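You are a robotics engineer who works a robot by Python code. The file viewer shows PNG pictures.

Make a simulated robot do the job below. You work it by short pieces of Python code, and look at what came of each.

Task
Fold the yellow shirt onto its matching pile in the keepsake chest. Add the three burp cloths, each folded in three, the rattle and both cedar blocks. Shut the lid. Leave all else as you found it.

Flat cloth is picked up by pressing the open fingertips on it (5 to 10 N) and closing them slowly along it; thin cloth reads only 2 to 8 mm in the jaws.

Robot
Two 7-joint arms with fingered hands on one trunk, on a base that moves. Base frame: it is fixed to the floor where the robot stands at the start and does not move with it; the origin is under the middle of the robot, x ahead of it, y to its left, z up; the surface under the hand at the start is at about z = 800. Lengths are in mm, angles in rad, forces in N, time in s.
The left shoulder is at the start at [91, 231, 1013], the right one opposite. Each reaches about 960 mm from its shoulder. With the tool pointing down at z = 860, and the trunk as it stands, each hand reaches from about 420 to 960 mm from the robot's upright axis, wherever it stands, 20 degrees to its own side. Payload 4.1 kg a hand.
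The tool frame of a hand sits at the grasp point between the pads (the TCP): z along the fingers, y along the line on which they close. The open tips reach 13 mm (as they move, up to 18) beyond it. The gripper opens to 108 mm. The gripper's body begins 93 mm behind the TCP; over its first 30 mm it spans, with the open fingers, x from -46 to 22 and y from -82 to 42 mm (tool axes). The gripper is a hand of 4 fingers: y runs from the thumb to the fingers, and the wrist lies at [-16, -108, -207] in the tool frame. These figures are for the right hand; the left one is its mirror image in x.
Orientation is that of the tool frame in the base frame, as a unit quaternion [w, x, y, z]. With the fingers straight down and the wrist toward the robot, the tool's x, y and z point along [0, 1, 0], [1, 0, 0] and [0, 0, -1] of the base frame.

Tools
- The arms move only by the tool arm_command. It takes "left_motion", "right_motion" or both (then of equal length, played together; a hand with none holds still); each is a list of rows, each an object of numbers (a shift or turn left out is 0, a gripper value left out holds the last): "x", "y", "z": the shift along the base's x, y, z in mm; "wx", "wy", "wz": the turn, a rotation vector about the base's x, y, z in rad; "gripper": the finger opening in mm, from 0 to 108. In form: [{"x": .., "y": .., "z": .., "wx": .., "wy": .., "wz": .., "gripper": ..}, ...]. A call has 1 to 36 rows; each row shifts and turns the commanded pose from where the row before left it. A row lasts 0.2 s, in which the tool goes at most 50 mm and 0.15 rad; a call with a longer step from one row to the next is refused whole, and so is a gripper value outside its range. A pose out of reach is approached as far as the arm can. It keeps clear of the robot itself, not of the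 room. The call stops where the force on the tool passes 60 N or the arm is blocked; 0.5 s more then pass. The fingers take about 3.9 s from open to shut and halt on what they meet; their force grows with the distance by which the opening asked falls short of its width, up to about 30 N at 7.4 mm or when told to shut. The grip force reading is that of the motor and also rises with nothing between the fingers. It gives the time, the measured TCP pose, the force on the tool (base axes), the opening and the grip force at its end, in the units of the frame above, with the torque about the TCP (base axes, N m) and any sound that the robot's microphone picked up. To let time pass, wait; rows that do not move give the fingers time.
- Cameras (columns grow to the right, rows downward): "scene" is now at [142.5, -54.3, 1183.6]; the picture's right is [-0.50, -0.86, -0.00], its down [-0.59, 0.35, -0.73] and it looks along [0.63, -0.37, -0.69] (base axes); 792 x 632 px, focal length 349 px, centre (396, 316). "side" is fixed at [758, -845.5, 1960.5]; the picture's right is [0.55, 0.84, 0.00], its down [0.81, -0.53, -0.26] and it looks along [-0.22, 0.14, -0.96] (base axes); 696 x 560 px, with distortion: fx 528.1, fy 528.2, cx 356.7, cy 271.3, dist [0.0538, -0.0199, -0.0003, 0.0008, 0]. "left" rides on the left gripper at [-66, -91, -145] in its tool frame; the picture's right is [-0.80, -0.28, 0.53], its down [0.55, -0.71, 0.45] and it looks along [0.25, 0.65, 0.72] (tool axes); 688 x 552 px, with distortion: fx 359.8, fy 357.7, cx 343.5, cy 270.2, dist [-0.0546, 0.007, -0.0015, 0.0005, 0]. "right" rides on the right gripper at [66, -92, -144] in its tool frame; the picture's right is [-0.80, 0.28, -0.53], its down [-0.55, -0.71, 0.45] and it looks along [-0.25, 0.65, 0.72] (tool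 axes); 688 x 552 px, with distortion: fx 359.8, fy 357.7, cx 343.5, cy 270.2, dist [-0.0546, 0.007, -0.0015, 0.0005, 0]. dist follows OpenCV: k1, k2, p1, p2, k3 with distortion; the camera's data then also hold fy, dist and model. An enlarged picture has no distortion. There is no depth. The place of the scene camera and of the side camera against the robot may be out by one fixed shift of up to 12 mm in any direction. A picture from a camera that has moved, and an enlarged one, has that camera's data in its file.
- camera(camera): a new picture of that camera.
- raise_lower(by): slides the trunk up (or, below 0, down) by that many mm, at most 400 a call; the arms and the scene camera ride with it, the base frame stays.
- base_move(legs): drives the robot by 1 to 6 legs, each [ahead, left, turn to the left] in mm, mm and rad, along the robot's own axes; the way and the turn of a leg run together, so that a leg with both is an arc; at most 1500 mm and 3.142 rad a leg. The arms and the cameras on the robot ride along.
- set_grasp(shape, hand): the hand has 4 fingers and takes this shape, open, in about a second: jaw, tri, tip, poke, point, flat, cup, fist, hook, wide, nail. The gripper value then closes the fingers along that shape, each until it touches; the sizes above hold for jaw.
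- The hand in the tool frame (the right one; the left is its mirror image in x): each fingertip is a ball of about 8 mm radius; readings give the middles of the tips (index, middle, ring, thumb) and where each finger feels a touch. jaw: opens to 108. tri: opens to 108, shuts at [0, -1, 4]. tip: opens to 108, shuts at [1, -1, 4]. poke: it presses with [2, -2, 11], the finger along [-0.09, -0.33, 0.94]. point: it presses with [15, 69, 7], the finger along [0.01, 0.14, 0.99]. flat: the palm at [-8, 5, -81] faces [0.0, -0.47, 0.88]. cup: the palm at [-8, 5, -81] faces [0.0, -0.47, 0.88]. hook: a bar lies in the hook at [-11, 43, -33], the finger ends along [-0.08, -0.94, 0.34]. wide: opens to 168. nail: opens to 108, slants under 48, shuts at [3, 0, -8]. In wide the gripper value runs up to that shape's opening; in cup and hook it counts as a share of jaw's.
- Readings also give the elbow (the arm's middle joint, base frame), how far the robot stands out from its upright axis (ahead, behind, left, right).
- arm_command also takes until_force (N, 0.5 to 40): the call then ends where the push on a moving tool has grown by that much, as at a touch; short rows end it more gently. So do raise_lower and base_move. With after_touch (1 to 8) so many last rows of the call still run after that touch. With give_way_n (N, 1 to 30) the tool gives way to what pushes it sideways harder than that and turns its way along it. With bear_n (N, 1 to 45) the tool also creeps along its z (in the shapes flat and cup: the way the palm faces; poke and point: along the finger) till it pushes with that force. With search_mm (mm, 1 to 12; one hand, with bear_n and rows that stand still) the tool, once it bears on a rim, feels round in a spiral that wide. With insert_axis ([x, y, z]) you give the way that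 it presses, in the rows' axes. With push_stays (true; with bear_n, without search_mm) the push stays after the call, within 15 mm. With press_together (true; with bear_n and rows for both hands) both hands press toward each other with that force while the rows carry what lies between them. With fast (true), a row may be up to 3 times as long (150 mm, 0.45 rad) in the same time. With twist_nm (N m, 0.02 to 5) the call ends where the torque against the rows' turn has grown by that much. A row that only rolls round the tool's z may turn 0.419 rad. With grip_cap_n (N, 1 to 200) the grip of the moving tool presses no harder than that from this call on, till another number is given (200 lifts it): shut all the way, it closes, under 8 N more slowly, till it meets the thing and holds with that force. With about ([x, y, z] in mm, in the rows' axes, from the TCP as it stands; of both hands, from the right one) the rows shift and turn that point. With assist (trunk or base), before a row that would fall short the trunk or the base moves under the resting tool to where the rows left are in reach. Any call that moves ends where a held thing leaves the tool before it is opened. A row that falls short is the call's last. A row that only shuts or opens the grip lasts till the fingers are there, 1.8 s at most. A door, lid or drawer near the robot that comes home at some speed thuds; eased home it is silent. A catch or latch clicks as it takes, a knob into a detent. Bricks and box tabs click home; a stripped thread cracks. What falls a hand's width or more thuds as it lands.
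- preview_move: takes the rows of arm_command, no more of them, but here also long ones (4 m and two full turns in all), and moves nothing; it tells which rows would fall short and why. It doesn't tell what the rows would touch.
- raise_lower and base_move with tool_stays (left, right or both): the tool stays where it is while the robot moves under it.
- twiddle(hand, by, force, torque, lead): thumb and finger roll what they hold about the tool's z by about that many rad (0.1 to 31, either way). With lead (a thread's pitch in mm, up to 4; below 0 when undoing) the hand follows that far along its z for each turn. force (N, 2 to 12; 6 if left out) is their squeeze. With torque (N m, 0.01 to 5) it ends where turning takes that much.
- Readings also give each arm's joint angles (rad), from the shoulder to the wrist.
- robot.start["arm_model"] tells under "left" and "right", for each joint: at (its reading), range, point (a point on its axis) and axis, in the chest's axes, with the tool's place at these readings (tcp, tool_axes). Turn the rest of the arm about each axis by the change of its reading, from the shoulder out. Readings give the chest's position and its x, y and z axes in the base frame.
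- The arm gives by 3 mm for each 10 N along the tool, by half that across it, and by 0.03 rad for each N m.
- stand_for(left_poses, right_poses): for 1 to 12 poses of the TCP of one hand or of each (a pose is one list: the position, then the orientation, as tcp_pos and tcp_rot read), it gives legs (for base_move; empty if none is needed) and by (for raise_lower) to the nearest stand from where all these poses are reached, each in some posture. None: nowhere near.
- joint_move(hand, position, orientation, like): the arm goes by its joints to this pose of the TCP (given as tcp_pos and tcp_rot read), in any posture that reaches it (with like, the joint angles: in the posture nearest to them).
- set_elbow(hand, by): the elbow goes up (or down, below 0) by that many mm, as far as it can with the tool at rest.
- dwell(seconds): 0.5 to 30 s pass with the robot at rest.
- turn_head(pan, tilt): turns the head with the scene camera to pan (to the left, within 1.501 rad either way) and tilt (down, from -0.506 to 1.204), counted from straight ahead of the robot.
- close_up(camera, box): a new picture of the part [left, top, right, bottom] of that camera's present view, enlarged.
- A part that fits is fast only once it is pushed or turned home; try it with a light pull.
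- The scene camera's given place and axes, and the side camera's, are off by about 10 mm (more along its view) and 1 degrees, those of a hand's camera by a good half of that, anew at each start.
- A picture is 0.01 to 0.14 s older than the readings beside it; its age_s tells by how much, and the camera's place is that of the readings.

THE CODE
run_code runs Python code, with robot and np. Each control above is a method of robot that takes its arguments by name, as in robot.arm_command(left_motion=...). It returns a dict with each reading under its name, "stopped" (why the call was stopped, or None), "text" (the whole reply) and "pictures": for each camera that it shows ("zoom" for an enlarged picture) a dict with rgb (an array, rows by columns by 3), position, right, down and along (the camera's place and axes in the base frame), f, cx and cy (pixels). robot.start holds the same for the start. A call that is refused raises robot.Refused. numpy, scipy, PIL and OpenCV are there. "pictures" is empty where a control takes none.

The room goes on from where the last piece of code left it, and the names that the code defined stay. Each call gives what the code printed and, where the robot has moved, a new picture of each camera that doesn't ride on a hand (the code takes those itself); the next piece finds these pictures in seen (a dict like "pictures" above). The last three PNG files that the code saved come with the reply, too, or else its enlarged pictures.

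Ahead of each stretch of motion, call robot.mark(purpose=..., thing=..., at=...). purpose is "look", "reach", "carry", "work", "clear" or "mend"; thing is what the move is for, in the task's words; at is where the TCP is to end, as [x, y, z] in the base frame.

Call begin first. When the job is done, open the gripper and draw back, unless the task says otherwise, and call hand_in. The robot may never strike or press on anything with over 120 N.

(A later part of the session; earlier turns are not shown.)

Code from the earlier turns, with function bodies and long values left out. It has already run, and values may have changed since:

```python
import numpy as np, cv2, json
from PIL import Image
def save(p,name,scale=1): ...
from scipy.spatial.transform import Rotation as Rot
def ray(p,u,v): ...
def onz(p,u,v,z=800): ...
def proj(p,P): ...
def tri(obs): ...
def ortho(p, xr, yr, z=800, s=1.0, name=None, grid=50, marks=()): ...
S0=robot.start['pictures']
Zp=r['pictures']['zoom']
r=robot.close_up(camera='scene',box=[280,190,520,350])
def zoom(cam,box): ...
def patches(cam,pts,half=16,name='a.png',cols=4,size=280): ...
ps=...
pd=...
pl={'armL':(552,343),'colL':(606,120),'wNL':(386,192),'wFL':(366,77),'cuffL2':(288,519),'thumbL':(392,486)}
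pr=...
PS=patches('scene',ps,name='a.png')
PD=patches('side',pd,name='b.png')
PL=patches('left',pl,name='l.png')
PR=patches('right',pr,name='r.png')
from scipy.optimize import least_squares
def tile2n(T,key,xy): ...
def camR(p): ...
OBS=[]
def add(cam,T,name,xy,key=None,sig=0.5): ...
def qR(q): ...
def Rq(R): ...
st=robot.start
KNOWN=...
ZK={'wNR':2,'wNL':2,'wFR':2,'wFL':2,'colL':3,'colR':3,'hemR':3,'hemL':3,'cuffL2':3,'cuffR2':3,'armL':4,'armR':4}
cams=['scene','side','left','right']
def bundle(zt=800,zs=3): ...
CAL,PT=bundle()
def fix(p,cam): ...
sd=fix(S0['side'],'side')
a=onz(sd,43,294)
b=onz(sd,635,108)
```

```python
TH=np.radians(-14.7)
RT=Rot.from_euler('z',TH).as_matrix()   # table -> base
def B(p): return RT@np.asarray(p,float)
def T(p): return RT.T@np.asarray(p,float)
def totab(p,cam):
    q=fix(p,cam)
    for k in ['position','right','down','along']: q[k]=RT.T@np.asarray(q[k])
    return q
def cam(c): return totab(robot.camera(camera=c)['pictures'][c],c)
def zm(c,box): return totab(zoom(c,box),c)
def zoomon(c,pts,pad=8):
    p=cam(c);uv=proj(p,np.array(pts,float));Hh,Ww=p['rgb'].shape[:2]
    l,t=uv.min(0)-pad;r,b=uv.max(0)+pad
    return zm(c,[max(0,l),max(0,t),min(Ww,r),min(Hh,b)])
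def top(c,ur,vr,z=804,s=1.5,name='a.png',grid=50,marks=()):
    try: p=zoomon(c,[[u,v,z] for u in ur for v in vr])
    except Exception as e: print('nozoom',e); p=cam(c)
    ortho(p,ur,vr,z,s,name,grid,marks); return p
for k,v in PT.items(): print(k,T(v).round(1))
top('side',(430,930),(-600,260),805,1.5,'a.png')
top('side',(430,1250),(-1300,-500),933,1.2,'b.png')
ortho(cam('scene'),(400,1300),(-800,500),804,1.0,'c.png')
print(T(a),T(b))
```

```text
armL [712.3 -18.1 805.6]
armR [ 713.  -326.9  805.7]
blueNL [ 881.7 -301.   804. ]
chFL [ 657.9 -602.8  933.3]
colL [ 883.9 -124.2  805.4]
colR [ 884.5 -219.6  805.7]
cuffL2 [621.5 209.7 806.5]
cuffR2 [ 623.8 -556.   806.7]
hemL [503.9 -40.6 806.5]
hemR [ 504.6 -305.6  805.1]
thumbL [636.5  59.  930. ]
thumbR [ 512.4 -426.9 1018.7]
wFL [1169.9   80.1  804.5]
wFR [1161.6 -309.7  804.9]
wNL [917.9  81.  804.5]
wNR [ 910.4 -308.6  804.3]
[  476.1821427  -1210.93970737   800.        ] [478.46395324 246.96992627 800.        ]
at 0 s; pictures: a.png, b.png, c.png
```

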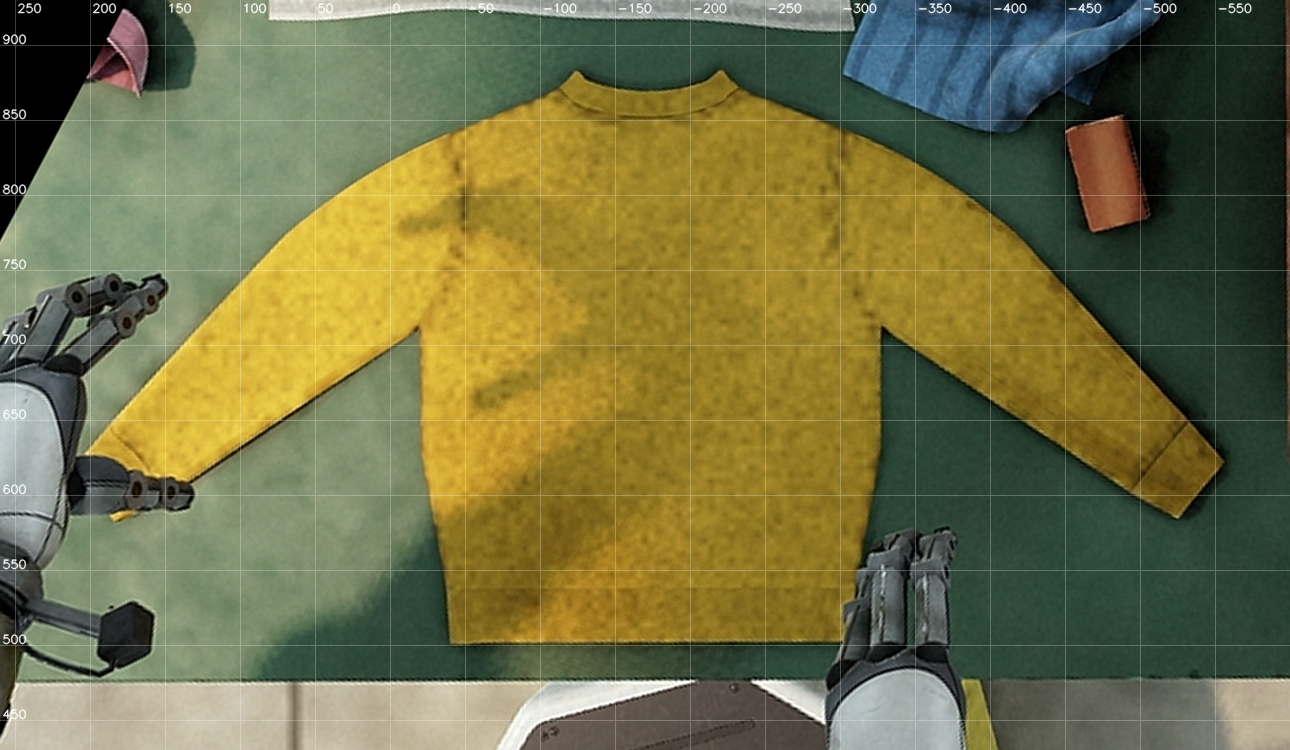

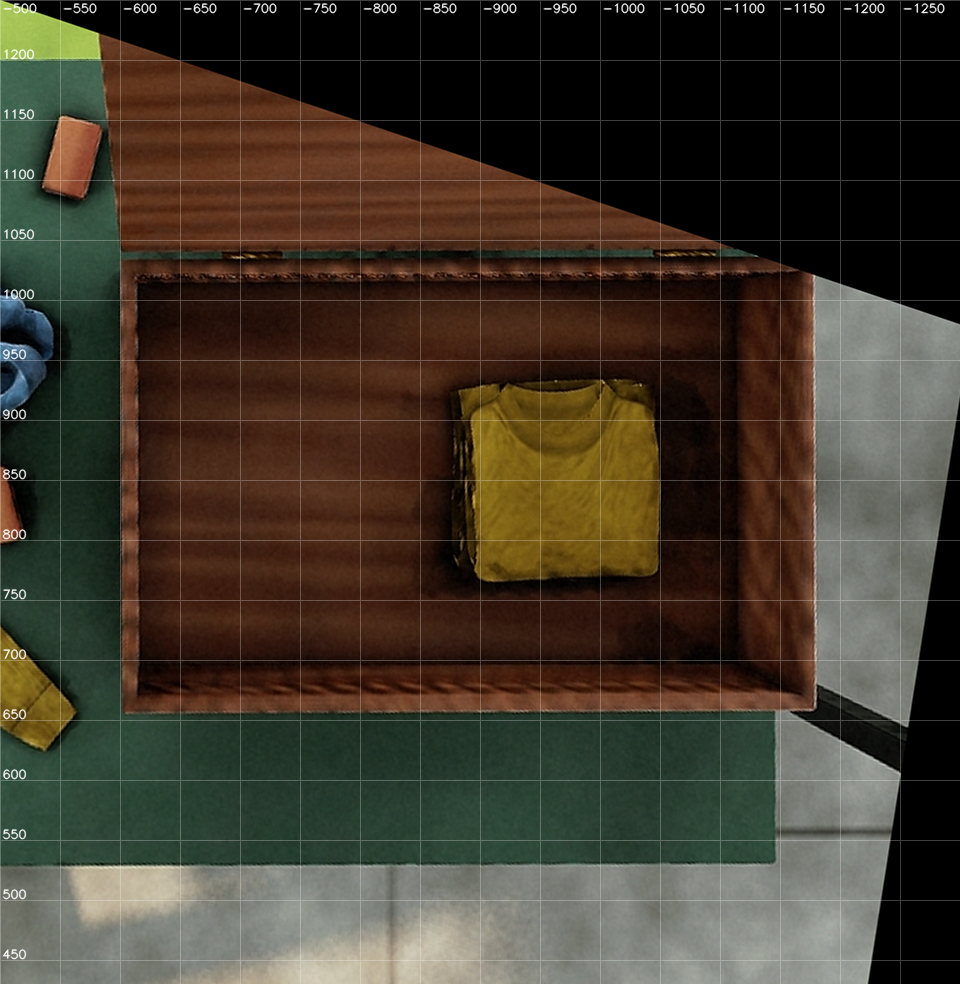

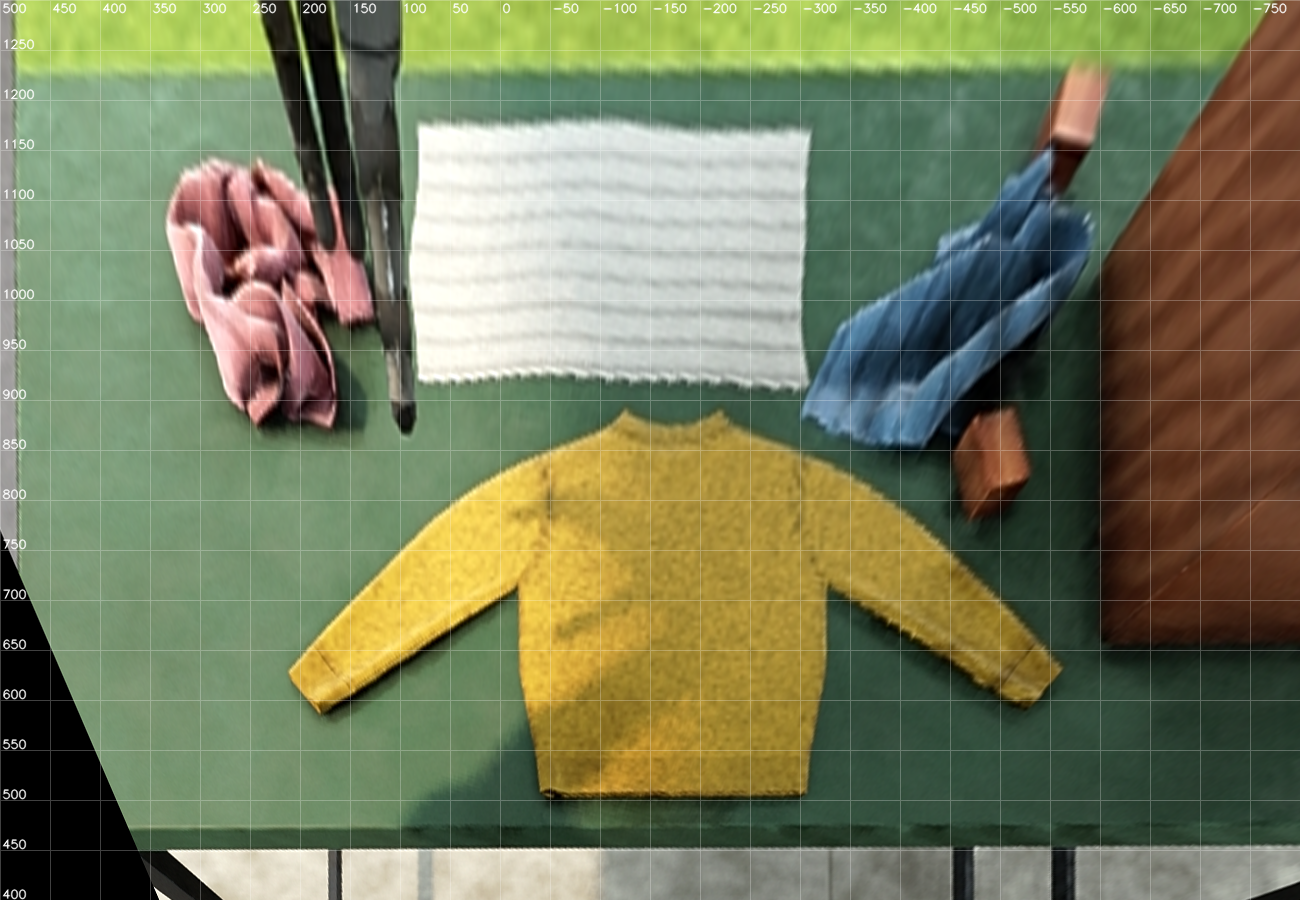

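```python
AM=robot.start['arm_model']
def rodr(a,t):
    K=np.array([[0,-a[2],a[1]],[a[2],0,-a[0]],[-a[1],a[0],0]]);return np.eye(3)+np.sin(t)*K+(1-np.cos(t))*K@K
MD={h:dict(at=np.array(AM[h]['at']),rng=np.array(AM[h]['range']),pt=np.array(AM[h]['point']),ax=np.array([np.array(a)/np.linalg.norm(a) for a in AM[h]['axis']]),tcp=np.array(AM[h]['tcp']),R=Rot.from_matrix(np.array(AM[h]['tool_axes']).T).as_matrix()) for h in ['left','right']}
def fk(h,q):
    m=MD[h];R=np.eye(3);t=np.zeros(3);P=[];A=[]
    for i in range(7):
        p=R@m['pt'][i]+t;a=R@m['ax'][i];P.append(p);A.append(a)
        Q=rodr(a,q[i]-m['at'][i]);R=Q@R;t=Q@(t-p)+p
    return R@m['tcp']+t,R@m['R'],np.array(P),np.array(A)
def ik(h,p,R,q0,it=80):
    m=MD[h];q=np.array(q0,float);lo,hi=m['rng'].T;mid=(lo+hi)/2;hw=(hi-lo)/2
    for k in range(it):
        x,Rx,P,A=fk(h,q);e=np.r_[(p-x)/300,Rot.from_matrix(R@Rx.T).as_rotvec()]
        J=np.vstack([np.cross(A,x-P).T/300,A.T]);Ji=J.T@np.linalg.inv(J@J.T+1e-3*np.eye(6))
        g=-((q-mid)/hw)**5*0.3 if k<it-12 else 0*q
        dq=Ji@e+(np.eye(7)-Ji@J)@g;n=np.abs(dq).max()
        if n>0.3:dq*=0.3/n
        q=np.clip(q+dq,lo+.03,hi-.03)
    x,Rx,P,A=fk(h,q)
    return q,np.linalg.norm(p-x)+300*np.linalg.norm(Rot.from_matrix(R@Rx.T).as_rotvec()),np.min(np.minimum(q-lo,hi-q)),P
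R0=np.array([[0,1,0],[1,0,0],[0,0,-1.]])
def ori(yaw=0,lean=(0,0)):
    # yaw deg in table axes (fingers' side); lean=(du,dv) deg: the hand's body leans toward that direction
    l=np.radians(lean);return Rot.from_rotvec([-l[1],l[0],0]).as_matrix()@Rot.from_euler('z',np.radians(yaw)).as_matrix()@R0
q0=np.array(robot.start['right_joint angles'])
for dz in [0,150,300]:
  for pos in [(520,-130),(690,0),(690,-250),(604,368),(850,-80)]:
    out=[]
    for sg in [1,-1]:
        q=q0.copy();o=[]
        for y in range(0,211,30):
            q,e,mg,P=ik('right',np.array([pos[0],pos[1],815-987-dz]),ori(sg*y),q,40)
            o.append((sg*y,'X' if e>5 else round(mg,1)))
        out=o[::-1]+out[1:] if sg<0 else o
    print(dz,pos,' '.join(f'{a}:{b}' for a,b in out))
```

```text
0 (520, -130) -210:X -180:X -150:X -120:0.0 -90:0.0 -60:0.1 -30:0.0 0:X 30:0.0 60:0.1 90:0.3 120:0.5 150:0.4 180:0.3 210:0.2
0 (690, 0) -210:X -180:X -150:X -120:X -90:0.3 -60:0.4 -30:0.5 0:0.6 30:0.7 60:0.8 90:0.8 120:0.4 150:X 180:X 210:X
0 (690, -250) -210:X -180:X -150:X -120:0.1 -90:0.4 -60:0.4 -30:0.5 0:0.5 30:0.6 60:0.8 90:0.6 120:0.3 150:0.0 180:X 210:X
0 (604, 368) -210:X -180:X -150:X -120:X -90:X -60:X -30:X 0:0.1 30:0.3 60:0.3 90:0.2 120:X 150:X 180:X 210:X
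0 (850, -80) -210:X -180:X -150:X -120:X -90:X -60:X -30:0.6 0:0.8 30:0.9 60:0.6 90:X 120:X 150:X 180:X 210:X
150 (520, -130) -210:X -180:X -150:X -120:X -90:X -60:0.1 -30:0.2 0:0.1 30:0.2 60:0.2 90:0.4 120:0.6 150:0.5 180:0.4 210:0.3
150 (690, 0) -210:X -180:X -150:X -120:X -90:0.3 -60:0.3 -30:0.4 0:0.6 30:0.8 60:0.9 90:0.9 120:0.5 150:X 180:X 210:X
150 (690, -250) -210:X -180:X -150:X -120:0.0 -90:0.3 -60:0.3 -30:0.5 0:0.7 30:0.7 60:0.9 90:0.7 120:0.4 150:0.1 180:0.0 210:X
150 (604, 368) -210:X -180:X -150:X -120:X -90:X -60:X -30:X 0:X 30:0.1 60:0.2 90:X 120:X 150:X 180:X 210:X
150 (850, -80) -210:X -180:X -150:X -120:X -90:X -60:X -30:0.6 0:0.8 30:0.8 60:X 90:X 120:X 150:X 180:X 210:X
300 (520, -130) -210:X -180:X -150:X -120:X -90:0.0 -60:0.2 -30:0.3 0:0.5 30:0.5 60:0.5 90:0.6 120:0.8 150:0.6 180:0.5 210:0.4
300 (690, 0) -210:X -180:X -150:X -120:X -90:X -60:0.3 -30:0.5 0:0.7 30:0.8 60:0.9 90:0.7 120:X 150:X 180:X 210:X
300 (690, -250) -210:X -180:X -150:X -120:0.2 -90:0.2 -60:0.3 -30:0.7 0:0.9 30:1.0 60:1.2 90:0.8 120:X 150:X 180:X 210:X
300 (604, 368) -210:X -180:X -150:X -120:X -90:X -60:X -30:X 0:X 30:X 60:X 90:X 120:X 150:X 180:X 210:X
300 (850, -80) -210:X -180:X -150:X -120:X -90:X -60:X -30:X 0:0.4 30:X 60:X 90:X 120:X 150:X 180:X 210:X
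at 0 s; pictures: none, as the robot has not moved
```

```python
from scipy.interpolate import PchipInterpolator
LAST=robot.start
def upd(r):
    global LAST
    if 'left_tcp_pos' in r: LAST=r
    return r
def dec(R):
    b=-R[:,2];ang=np.arccos(np.clip(b[2],-1,1));n=np.hypot(b[0],b[1])
    lean=np.degrees(ang)*b[:2]/n if n>1e-9 else np.zeros(2)
    l=np.radians(lean);Rz=Rot.from_rotvec([-l[1],l[0],0]).as_matrix().T@R@R0.T
    return np.degrees(np.arctan2(Rz[1,0],Rz[0,0])),lean
YAW={'left':0.,'right':0.}
def state(h):
    p=T(LAST[h+'_tcp_pos']);y,l=dec(RT.T@qR(LAST[h+'_tcp_rot']))
    y=YAW[h]+((y-YAW[h]+180)%360-180)
    return np.r_[p,y,l]
def show(r=None):
    r=r or LAST
    print('t',r.get('t'),'stopped:',r.get('stopped'))
    for h in ['left','right']:
        s=state(h);print(' ',h,s.round(1),'F',T(r[h+'_contact_force']).round(1),'w',r[h+'_grip_width'],'gf',r[h+'_grasp_force'],'elbow',T(r[h+'_elbow']).round())
    x,y,hd=r['robot x, y, heading'];print('  base',T([x,y,0])[:2].round(1),round(np.degrees(hd-TH),1),'chest z',r['chest position'][2])
    for l in r['text'].split('\n'):
        if any(w in l.lower() for w in ['sound','short','touch','thud','click','heard','slip','left the']): print('  !',l)
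def W(u,v,z,yaw=None,lean=(0,0),g=None): return dict(s=np.array([u,v,z,np.nan if yaw is None else yaw,lean[0],lean[1]],float),g=g)
def plan(L=None,R=None,step=40,rstep=0.13,ease=True,minrows=1):
    hs={h:w for h,w in (('left',L),('right',R)) if w}
    n=len(next(iter(hs.values())));S={}
    for h,w in hs.items():
        assert len(w)==n
        s=[state(h)]
        for k in w:
            x=s[-1].copy() if k is None else k['s'].copy()
            x=np.where(np.isnan(x),s[-1],x);s.append(x)
        S[h]=np.array(s)
    c=np.zeros(n)
    for h,s in S.items():
        for i in range(n):
            a=np.linalg.norm(Rot.from_matrix(ori(s[i+1,3],s[i+1,4:])@ori(s[i,3],s[i,4:]).T).as_rotvec())
            a=max(a,abs(np.radians(s[i+1,3]-s[i,3])))
            c[i]=max(c[i],np.linalg.norm(s[i+1,:3]-s[i,:3])/step,a/rstep,0.2)
    t=np.r_[0,np.cumsum(c)];N=max(int(np.ceil(t[-1]))+(1 if ease and t[-1]>2 else 0),minrows)
    def interp(s,tt):
        if n==1: return s[0]+np.outer(tt/t[-1],s[1]-s[0])
        f=PchipInterpolator(t,s);d=f.derivative()(t);d[0]=(s[1]-s[0])/c[0];d[-1]=(s[-1]-s[-2])/c[-1]
        from scipy.interpolate import CubicHermiteSpline
        return CubicHermiteSpline(t,s,d)(tt)
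    while True:
        w=np.ones(N)
        if ease and N>=4: w[0]=w[-1]=0.5
        tt=np.r_[0,np.cumsum(w)]/w.sum()*t[-1];out={};ok=True
        for h,s in S.items():
            X=interp(s,tt);rows=[];gl=None
            for i in range(N):
                d=B(X[i+1,:3]-X[i,:3]);wv=B(Rot.from_matrix(ori(X[i+1,3],X[i+1,4:])@ori(X[i,3],X[i,4:]).T).as_rotvec())
                if np.linalg.norm(d)>49.5 or np.linalg.norm(wv)>0.148: ok=False
                row=dict(zip(['x','y','z','wx','wy','wz'],[round(float(a),4) for a in np.r_[d,wv]]))
                seg=min(np.searchsorted(t,tt[i]+1e-6)-1,n-1)
                for j in range(seg,-1,-1):
                    if hs[h][j] is not None and hs[h][j]['g'] is not None:
                        if hs[h][j]['g']!=gl: gl=hs[h][j]['g'];row['gripper']=float(gl)
                        break
                rows.append(row)
            out[h+'_motion']=rows
        if ok: break
        N+=1
    return out,{h:s[-1] for h,s in S.items()}
def prev(L=None,R=None,**k):
    out,_=plan(L,R,**k);print('rows',len(next(iter(out.values()))));r=robot.preview_move(**{a:b[:36] for a,b in out.items()});print(r['text']);return r
def go(L=None,R=None,step=40,rstep=0.13,ease=True,minrows=1,check=True,quiet=False,**kw):
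    out,end=plan(L,R,step,rstep,ease,minrows);N=len(next(iter(out.values())))
    for i in range(0,N,36):
        part={a:b[i:i+36] for a,b in out.items()}
        if check:
            t=robot.preview_move(**part)['text']
            if not PREVOK(t): raise RuntimeError('preview: '+t)
        r=upd(robot.arm_command(**part,**kw))
        if r['stopped']: break
    for h,e in end.items(): YAW[h]=e[3]
    if not quiet: show(r)
    return r
def mark(purpose,thing,p): robot.mark(purpose=purpose,thing=thing,at=[float(round(a,1)) for a in B(p[:3])])
def baseleg(u,v,hd):
    x,y,h=LAST['robot x, y, heading'];tg=B([u,v,0])[:2]-[x,y];dt=np.radians(hd)+TH-h
    d=Rot.from_euler('z',-h).as_matrix()[:2,:2]@tg
    V=np.eye(2) if abs(dt)<1e-4 else np.array([[np.sin(dt),-(1-np.cos(dt))],[1-np.cos(dt),np.sin(dt)]])/dt
    a=np.linalg.solve(V,d);return [float(a[0]),float(a[1]),float(dt)]
def feas(h,poses,bu,bv,hd,dz,q=None):
    q=np.array(LAST[h+'_joint angles']) if q is None else q;o=[];Rb=Rot.from_euler('z',np.radians(hd)).as_matrix()
    for w in poses:
        s=w['s'];q,e,mg,P=ik(h,Rb.T@(s[:3]-[bu,bv,987+dz]),Rb.T@ori(s[3],s[4:]),q,50);o.append('X' if e>5 else round(float(mg),2))
    return o
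PL_=[W(617,-524,815,-37),W(617,-255,1000,-20),W(617,5,840,0),W(555,-188,840,-80),W(525,-50,815,-90),W(525,-130,835,-90,(0,-30)),W(850,-100,820,-60),W(510,-100,840,-60)]
for bu in [0,40,80]:
  for dz in [0,100,200]: print(bu,dz,feas('left',PL_,bu,-172,0,dz))
print(robot.preview_move(left_motion=[{'z':10}])['text']);print(robot.preview_move(left_motion=[{'x':600}])['text'])
sc=cam('scene')
for uv in [(200,568),(168,535),(712,365),(745,362),(680,372)]: print(onz(sc,*uv,0).round())
```

```text
0 0 [0.29, 0.76, 0.64, 'X', 'X', 'X', 'X', 'X']
0 100 [0.21, 0.91, 0.63, 'X', 'X', 'X', 'X', 0.1]
0 200 [0.07, 0.93, 0.54, 'X', 'X', 'X', 'X', 0.29]
40 0 [0.34, 0.79, 0.5, 'X', 'X', 'X', 'X', 0.14]
40 100 [0.26, 0.86, 0.49, 'X', 'X', 'X', 'X', 0.32]
40 200 [0.15, 0.82, 0.48, 0.24, 0.12, 'X', 0.03, 0.47]
80 0 [0.37, 0.77, 0.37, 'X', 'X', 'X', 'X', 0.27]
80 100 [0.28, 0.74, 0.35, 'X', 'X', 'X', 'X', 0.27]
80 200 [0.18, 0.7, 0.41, 0.33, 0.16, 'X', 0.03, 0.34]
every row is in reach
left fingertips at the last pose, as now bent (base frame): [[751.0, -117.0, 939.0], [752.0, -98.0, 939.0], [752.0, -80.0, 943.0], [629.0, -101.0, 942.0]]
left hand would fall short: row 1 (row 1: joint 4 at its end (1 is at the shoulder); short by 464.0 mm and 0.0 rad; no clear posture reaches the last pose from here; it does with the base 600.0 mm ahead and 0.0 to the left; with assist the robot looks for a place from which the rows are in reach)
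left fingertips at the last pose, as now bent (base frame): [[1351.0, -117.0, 929.0], [1352.0, -98.0, 929.0], [1352.0, -80.0, 933.0], [1229.0, -101.0, 932.0]]
[512. 445.   0.]
[625. 545.   0.]
[  670. -1585.     0.]
[  642. -1737.     0.]
[  678. -1421.     0.]
at 0 s; pictures: scene, side
```

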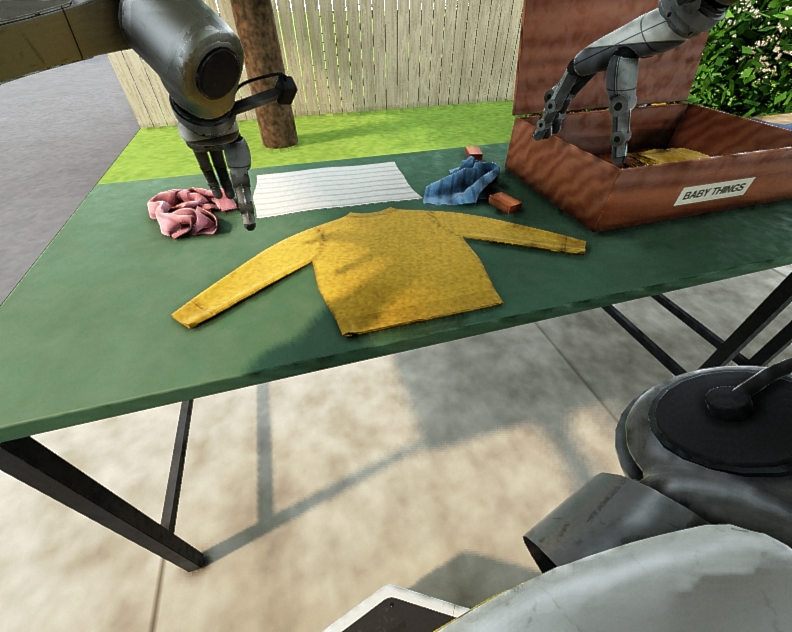

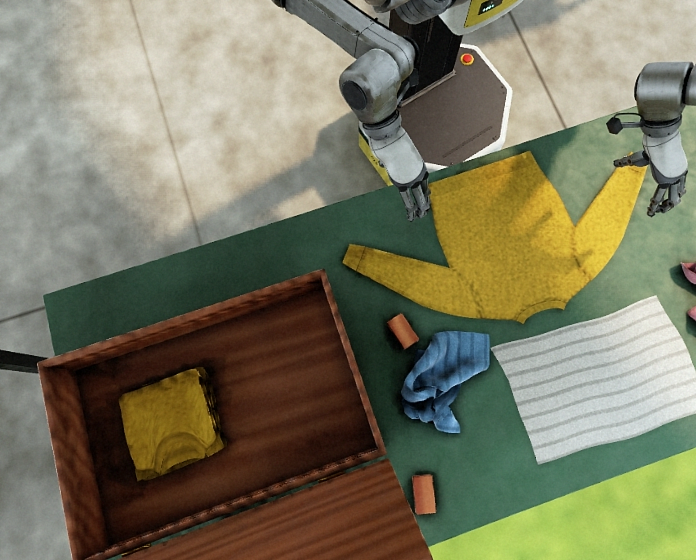

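```python
def PREVOK(t): return 'fall short' not in t
def feasq(h,poses,bu,bv,hd,dz,q,pr=True):
    Rb=Rot.from_euler('z',np.radians(hd)).as_matrix();o=[]
    for w in poses:
        s=w['s'];q,e,mg,P=ik(h,Rb.T@(s[:3]-[bu,bv,987+dz]),Rb.T@ori(s[3],s[4:]),q,60)
        if pr: print('   ',s,'X' if e>5 else round(float(mg),2),q.round(2),'elbow',(Rb@P[3]+[bu,bv,987+dz]).round())
        o.append('X' if e>5 else round(float(mg),2))
    return o
qA=np.array(LAST['left_joint angles']);qB=np.array([1.8,0.5,-1.2,1.2,1.23,-1.44,1.13])
print('A');feasq('left',PL_,30,-172,0,150,qA)
print('B');feasq('left',PL_,30,-172,0,150,qB)
for bu in [0,40]:
  for dz in [0,100,200]: print(bu,dz,feasq('left',PL_,bu,-172,0,dz,qB,False))
```

```text
A
    [ 617. -524.  815.  -37.    0.    0.] 0.2 [ 1.67 -0.2  -1.62  0.67 -1.75  0.77 -2.41] elbow [ 438. -148. 1127.]
    [ 617. -255. 1000.  -20.    0.    0.] 0.86 [ 1.9   0.61 -1.58  1.65 -1.8   1.05 -1.92] elbow [ 471.  110. 1306.]
    [617.   5. 840.   0.   0.   0.] 0.54 [ 1.44  1.06 -1.56  1.97 -2.26  1.09 -1.68] elbow [ 414.  307. 1189.]
    [ 555. -188.  840.  -80.    0.    0.] X [ 1.21  0.75 -1.28  1.68 -1.57  0.83 -2.97] elbow [ 455.  234. 1081.]
    [525. -50. 815. -90.   0.   0.] X [ 0.76  0.86 -0.78  1.73 -1.56  1.2  -2.97] elbow [359. 312. 979.]
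    [ 525. -130.  835.  -90.    0.  -30.] X [ 1.44  0.65 -1.49  1.65 -1.56  1.22 -2.97] elbow [ 486.  175. 1144.]
    [ 850. -100.  820.  -60.    0.    0.] X [ 1.37  0.32 -1.8   0.19 -0.45  0.96 -2.97] elbow [ 493.   66. 1070.]
    [ 510. -100.  840.  -60.    0.    0.] 0.46 [ 1.77  0.94 -2.01  2.05 -2.04  0.34 -2.39] elbow [ 437.  245. 1272.]
B
    [ 617. -524.  815.  -37.    0.    0.] 0.23 [ 1.48 -0.17 -1.52  1.08  0.87 -0.97  1.16] elbow [ 445. -121. 1073.]
    [ 617. -255. 1000.  -20.    0.    0.] 0.48 [ 1.69  0.63 -1.46  2.03  1.03 -1.28  1.54] elbow [ 488.  138. 1233.]
    [617.   5. 840.   0.   0.   0.] 0.28 [ 1.06  1.05 -1.37  2.24  0.56 -1.33  1.58] elbow [ 381.  336. 1082.]
    [ 555. -188.  840.  -80.    0.    0.] 0.42 [ 1.2   0.79 -1.35  2.1   1.2  -0.83  0.2 ] elbow [ 448.  247. 1080.]
    [525. -50. 815. -90.   0.   0.] 0.31 [ 0.97  1.08 -1.17  2.2   1.5  -0.87 -0.35] elbow [ 364.  349. 1071.]
    [ 525. -130.  835.  -90.    0.  -30.] 0.43 [ 1.43  0.69 -1.5   2.08  1.42 -1.23  0.11] elbow [ 481.  191. 1142.]
    [ 850. -100.  820.  -60.    0.    0.] 0.81 [ 1.23  0.41 -0.94  0.86  1.48 -1.02 -0.53] elbow [ 485.  113. 1052.]
    [ 510. -100.  840.  -60.    0.    0.] 0.13 [ 0.86  0.95 -1.12  2.39  0.85 -1.07  0.56] elbow [ 366.  327. 1016.]
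0 0 [0.32, 0.69, 0.28, 0.47, 0.36, 0.52, 0.53, 0.14]
0 100 [0.25, 0.59, 0.32, 0.48, 0.38, 0.51, 0.33, 0.17]
0 200 [0.13, 0.58, 0.44, 0.57, 0.47, 0.58, 'X', 'X']
40 0 [0.36, 0.56, 0.14, 0.33, 0.22, 0.38, 0.86, 'X']
40 100 [0.29, 0.47, 0.19, 0.35, 0.24, 0.37, 0.9, 0.05]
40 200 [0.19, 0.46, 0.32, 0.44, 0.34, 0.45, 0.78, 0.17]
at 0 s; pictures: none, as the robot has not moved
```

```python
def pose(s): return [float(a) for a in B(s[:3])],[float(a) for a in Rq(RT@ori(s[3],s[4:6]))]
mark('reach','yellow shirt, right cuff',[617,-524,815])
upd(robot.raise_lower(by=100))
upd(robot.base_move(legs=[baseleg(10,-172,0)]));show()
upd(robot.turn_head(pan=0.0,tilt=0.70))
s=np.array([612,-480,990,-37,0,0.])
q,e,mg,_=ik('left',s[:3]-[10,-172,1087],ori(-37),qB);print(q,e,mg)
p_,o_=pose(s)
r=upd(robot.joint_move(hand='left',position=p_,orientation=o_,like=[float(a) for a in q]));YAW['left']=-37;show();print(r['left_joint angles'])
```

```text
t 3.9 stopped: None
  left [ 7.0120e+02 -2.8210e+02  1.0323e+03 -0.0000e+00  2.0000e-01 -1.0000e-01] F [ 0.1 -0.8  1.3] w 107.5 gf 0.0 elbow [ 471.   46. 1221.]
  right [ 4.5720e+02 -7.0880e+02  1.1208e+03 -0.0000e+00  2.0000e-01  0.0000e+00] F [-1.7 -1.6 -1.7] w 107.8 gf 0.0 elbow [   3. -725. 1292.]
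  base [  10.7 -171.2] -0.4 chest z 1087.3
[ 1.84624042  0.10798906 -1.36893169  1.33449287  1.23946401 -1.12215809
  1.08990028] 2.600567361076176e-13 0.5094190598219103
t 9.8 stopped: None
  left [ 6.123e+02 -4.798e+02  9.900e+02 -3.710e+01  1.000e-01  2.000e-01] F [-0.2  0.8  1.1] w 107.7 gf 0.0 elbow [ 460.  -62. 1185.]
  right [ 4.5720e+02 -7.0910e+02  1.1206e+03 -0.0000e+00  1.0000e-01 -1.0000e-01] F [-0.3 -1.  -0.2] w 107.8 gf 0.1 elbow [   4. -726. 1292.]
  base [  10.7 -171.1] -0.4 chest z 1088.0
[1.831, 0.131, -1.347, 1.384, 1.213, -1.145, 1.112]
at 10 s; pictures: scene, side
```

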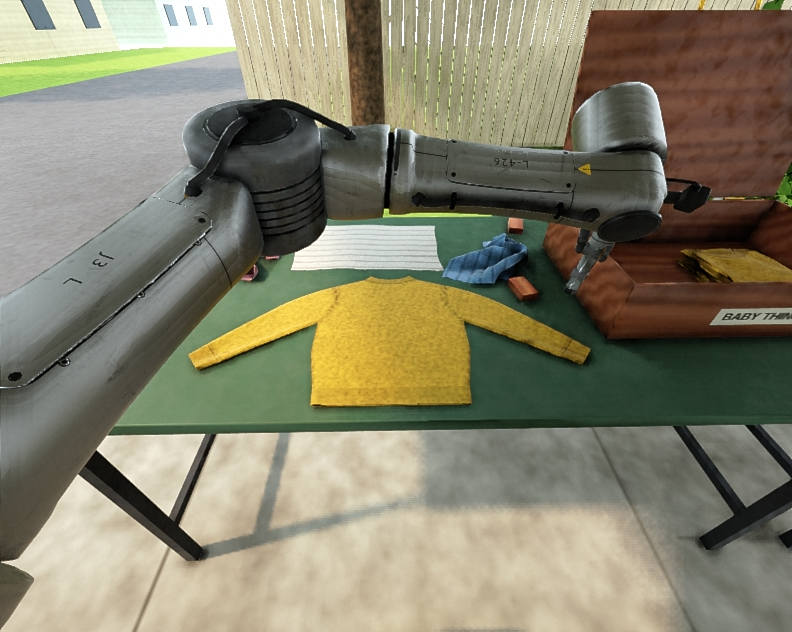

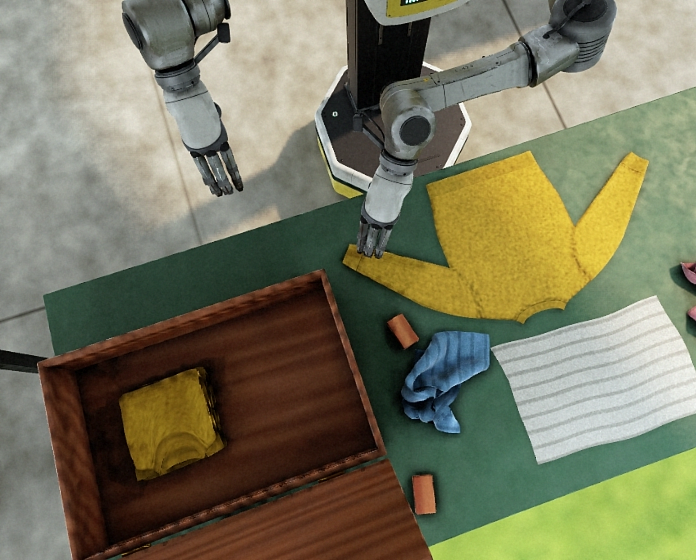

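```python
np.set_printoptions(suppress=True,linewidth=160)
ortho(cam('scene'),(430,930),(-650,260),805,1.2,'a.png',marks=[T(v) for v in PT.values()])
go(L=[W(618,-515,900,-38,g=56),W(619,-522,832,-38)],step=30)
pl_=cam('left');save(pl_,'b.png')
print(LAST['left_fingertips'])
```

```text
t 11.8 stopped: None
  left [ 618.5 -521.9  831.6  -37.7   -0.    -0.4] F [-0.1 -0.4  1.5] w 55.5 gf 0.1 elbow [ 442. -120. 1115.]
  right [ 457.1 -709.2 1120.5   -0.     0.1   -0.1] F [-1.6 -0.7  0.2] w 107.8 gf 0.0 elbow [   4. -725. 1292.]
  base [  10.7 -171.1] -0.4 chest z 1086.8
[[-7.8, 35.8, 3.9], [10.0, 35.0, 4.0], [27.5, 36.2, -0.1], [3.3, -35.7, 2.7]]
at 12 s; pictures: scene, side, a.png, b.png
```

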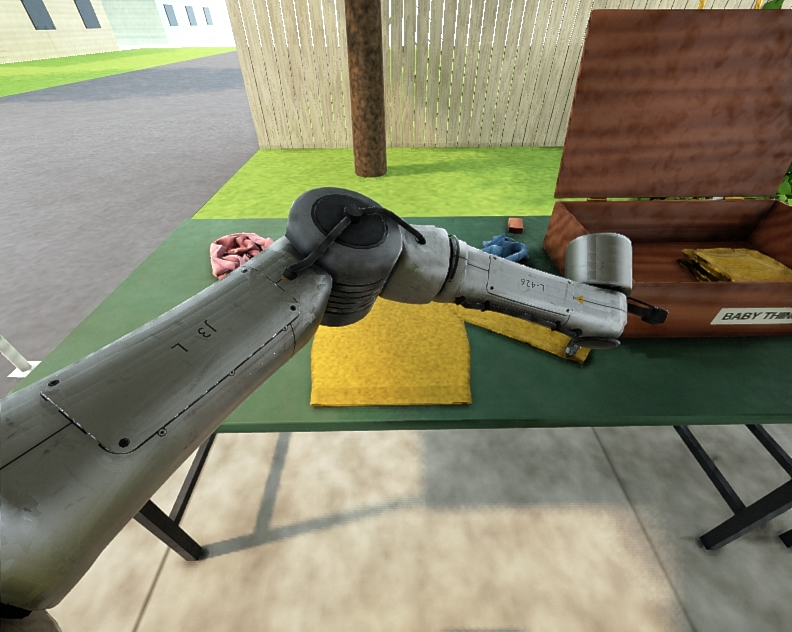

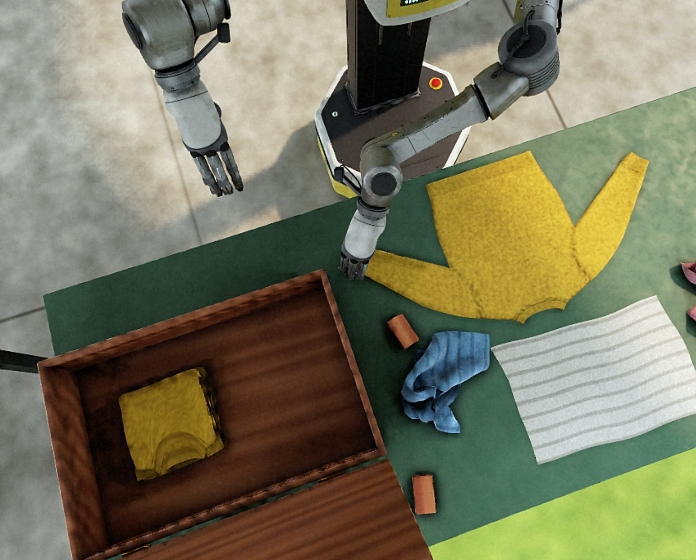

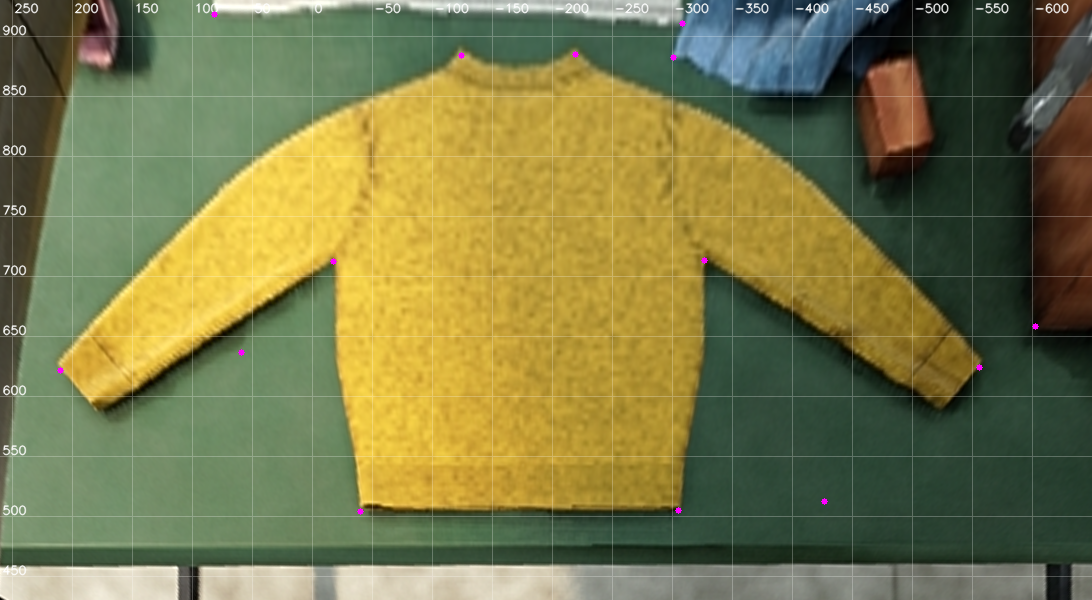

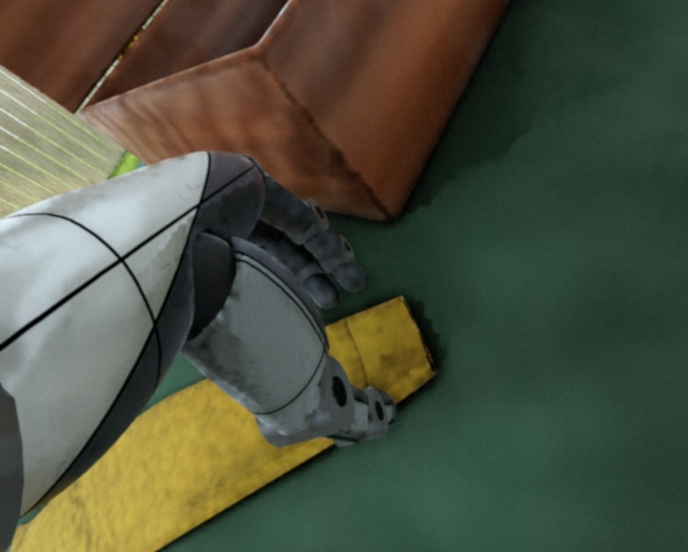

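```python
def act(**kw):
    r=upd(robot.arm_command(**kw));return r
def touch(hs,d=25,f=5,stepmm=4):
    rows=[{'z':-stepmm} for _ in range(int(np.ceil(d/stepmm)))]
    r=act(**{h+'_motion':rows for h in hs},until_force=f);show(r);return r
def pinch(hs,bear=7,n=3):
    rows=[{}]+[{'gripper':0.0}]+[{} for _ in range(n)]
    rows[0]={'z':0.0}
    rows=[r_ if r_ else {'z':0.0} for r_ in rows]
    r=act(**{h+'_motion':rows for h in hs},bear_n=bear);show(r);return r
r=touch(['left'],26);print(r['text'])
r=pinch(['left']);print(r['text'])
save(cam('left'),'a.png')
```

```text
t 13.8 stopped: stopped in row 7 (left hand): the force on the tool changed by as much as was asked; the commanded pose now lies on the row's line, as far along as the tool got
  left [ 619.3 -522.8  813.5  -37.7   -0.3   -0.1] F [ 0.8 -1.3  0.5] w 56.3 gf 0.0 elbow [ 440. -121. 1100.]
  right [ 457.1 -709.1 1120.6   -0.     0.1   -0.1] F [-1.1  0.4 -0.2] w 107.8 gf 0.0 elbow [   4. -725. 1292.]
  base [  10.7 -171.1] -0.4 chest z 1086.8
  ! left_touch: [[-13.1, 38.4, 13.1], -, -, -]
t: 13.8
left_tcp_pos: [466.4, -662.9, 813.5]
left_tcp_rot: [0.001, 0.947, 0.322, 0.003]
left_contact_force: [0.4, -1.5, 0.5]
left_torque: [0.11, 0.14, -0.03]
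left_grip_width: 56.3
left_grasp_force: 0.0
left_shape: jaw
left_fingertips: [[-8.7, 36.3, 4.2], [10.2, 36.8, 4.1], [27.5, 36.2, -0.1], [3.3, -35.7, 2.7]]
left_touch: [[-13.1, 38.4, 13.1], -, -, -]
left_joint angles: [1.707, -0.094, -1.658, 1.14, 1.1, -0.855, 1.216]
left_elbow: [395.0, -229.0, 1100.0]
right_tcp_pos: [262.2, -801.9, 1120.6]
right_tcp_rot: [-0.001, 0.792, 0.611, 0.0]
right_contact_force: [-1.0, 0.7, -0.2]
right_torque: [-0.08, -0.13, -0.01]
right_grip_width: 107.8
right_grasp_force: 0.0
right_shape: jaw
right_fingertips: [[8.7, 61.5, 3.5], [-9.9, 61.6, 4.1], [-28.6, 60.9, -0.1], [-6.9, -61.5, 1.7]]
right_joint angles: [0.958, 2.271, -0.731, 2.117, 1.99, -0.974, 0.337]
right_elbow: [-180.0, -702.0, 1292.0]
left joints allow a turn about the tool's z of: [0.873, -0.175]
trunk travel left (down, up): [-594.0, 346.0]
robot x, y, heading: [-33.1, -168.2, -0.263]
stands out: [680.0, 290.0, 320.0, 640.0]
chest position: [-31.4, -172.6, 1086.8]
chest axes: [[0.9667, -0.2558, -0.0029], [0.2558, 0.9667, 0.003], [0.002, -0.0037, 1.0]]
head pan, tilt: [0.0, 0.698]
stopped in row 7 (left hand): the force on the tool changed by as much as was asked; the commanded pose now lies on the row's line, as far along as the tool got
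t 18.3 stopped: None
  left [ 618.9 -522.   814.5  -37.7   -0.4   -0.3] F [-0.3  0.7  7.4] w 0.0 gf 29.8 elbow [ 440. -121. 1101.]
  right [ 456.8 -709.  1120.9   -0.     0.2    0. ] F [-2.1  0.3 -0.7] w 107.8 gf 0.0 elbow [   4. -726. 1292.]
  base [  10.7 -171.1] -0.4 chest z 1086.9
  ! left_touch: [-, [11.9, 1.5, 13.9], -, [-3.9, -17.1, 14.0]]
t: 18.3
left_tcp_pos: [466.2, -662.0, 814.5]
left_tcp_rot: [0.0, 0.947, 0.322, 0.004]
left_contact_force: [-0.1, 0.7, 7.4]
left_mean force: [0.16, 0.52, 7.04]
left_torque: [0.24, 0.13, -0.12]
left_grip_width: 0.0
left_grasp_force: 29.8
left_shape: jaw
left_fingertips: [[-8.8, 1.8, 3.6], [8.6, 2.0, 4.7], [27.4, -0.1, 1.0], [0.5, -11.9, 4.8]]
left_touch: [-, [11.9, 1.5, 13.9], -, [-3.9, -17.1, 14.0]]
left_joint angles: [1.707, -0.094, -1.656, 1.138, 1.101, -0.86, 1.213]
left_elbow: [395.0, -229.0, 1101.0]
right_tcp_pos: [261.9, -801.7, 1120.9]
right_tcp_rot: [-0.001, 0.792, 0.611, -0.001]
right_contact_force: [-2.0, 0.8, -0.7]
right_mean force: [-1.65, 0.8, -0.46]
right_torque: [-0.08, -0.29, 0.01]
right_grip_width: 107.8
right_grasp_force: 0.0
right_shape: jaw
right_fingertips: [[8.7, 61.5, 3.5], [-9.9, 61.6, 4.1], [-28.6, 60.9, -0.1], [-6.9, -61.5, 1.7]]
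right_joint angles: [0.958, 2.271, -0.731, 2.115, 1.99, -0.974, 0.335]
right_elbow: [-180.0, -703.0, 1292.0]
left joints allow a turn about the tool's z of: [0.873, -0.175]
trunk travel left (down, up): [-594.0, 346.0]
robot x, y, heading: [-33.1, -168.2, -0.263]
stands out: [670.0, 290.0, 320.0, 640.0]
chest position: [-32.0, -172.0, 1086.9]
chest axes: [[0.9667, -0.2558, -0.0022], [0.2559, 0.9667, 0.0026], [0.0015, -0.0031, 1.0]]
head pan, tilt: [0.0, 0.698]
at 18 s; pictures: scene, side, a.png
```

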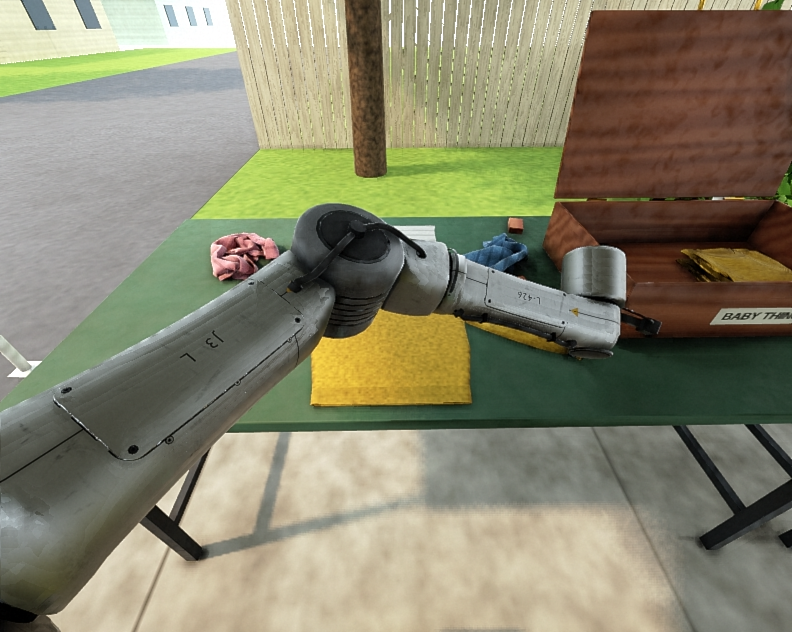

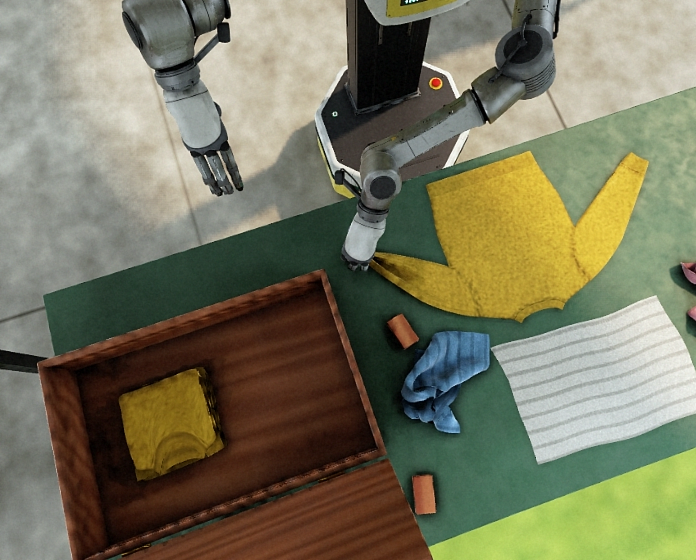

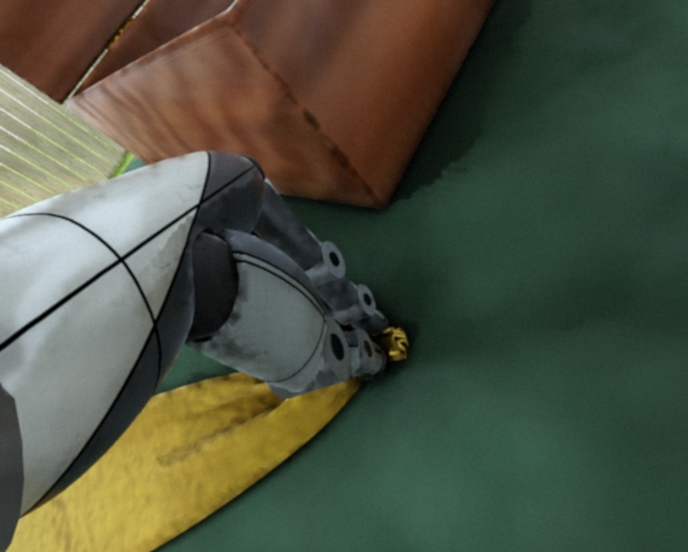

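```python
mark('work','yellow shirt, fold right side in',[617,-160,935])
go(L=[W(619,-495,860,-36),W(618,-410,935,-30),W(617,-300,968,-22),W(617,-165,940,-12)],
   R=[W(460,-700,1115,5),W(470,-660,1080,25),W(490,-580,1020,50),W(515,-440,930,78)],step=30)
save(cam('left'),'a.png')
top('side',(430,930),(-600,260),805,1.3,'b.png')
```

```text
t 22.7 stopped: None
  left [ 616.3 -165.3  937.6  -12.2    0.2    0.1] F [ 0.  -1.7  1. ] w 0.0 gf 30.1 elbow [ 443.  205. 1212.]
  right [ 514.5 -439.   930.6   77.8    0.1   -0.3] F [-2.6  0.   0.1] w 107.8 gf 0.0 elbow [ 236. -763. 1151.]
  base [  10.7 -171.1] -0.4 chest z 1087.0
at 23 s; pictures: scene, side, a.png, b.png
```

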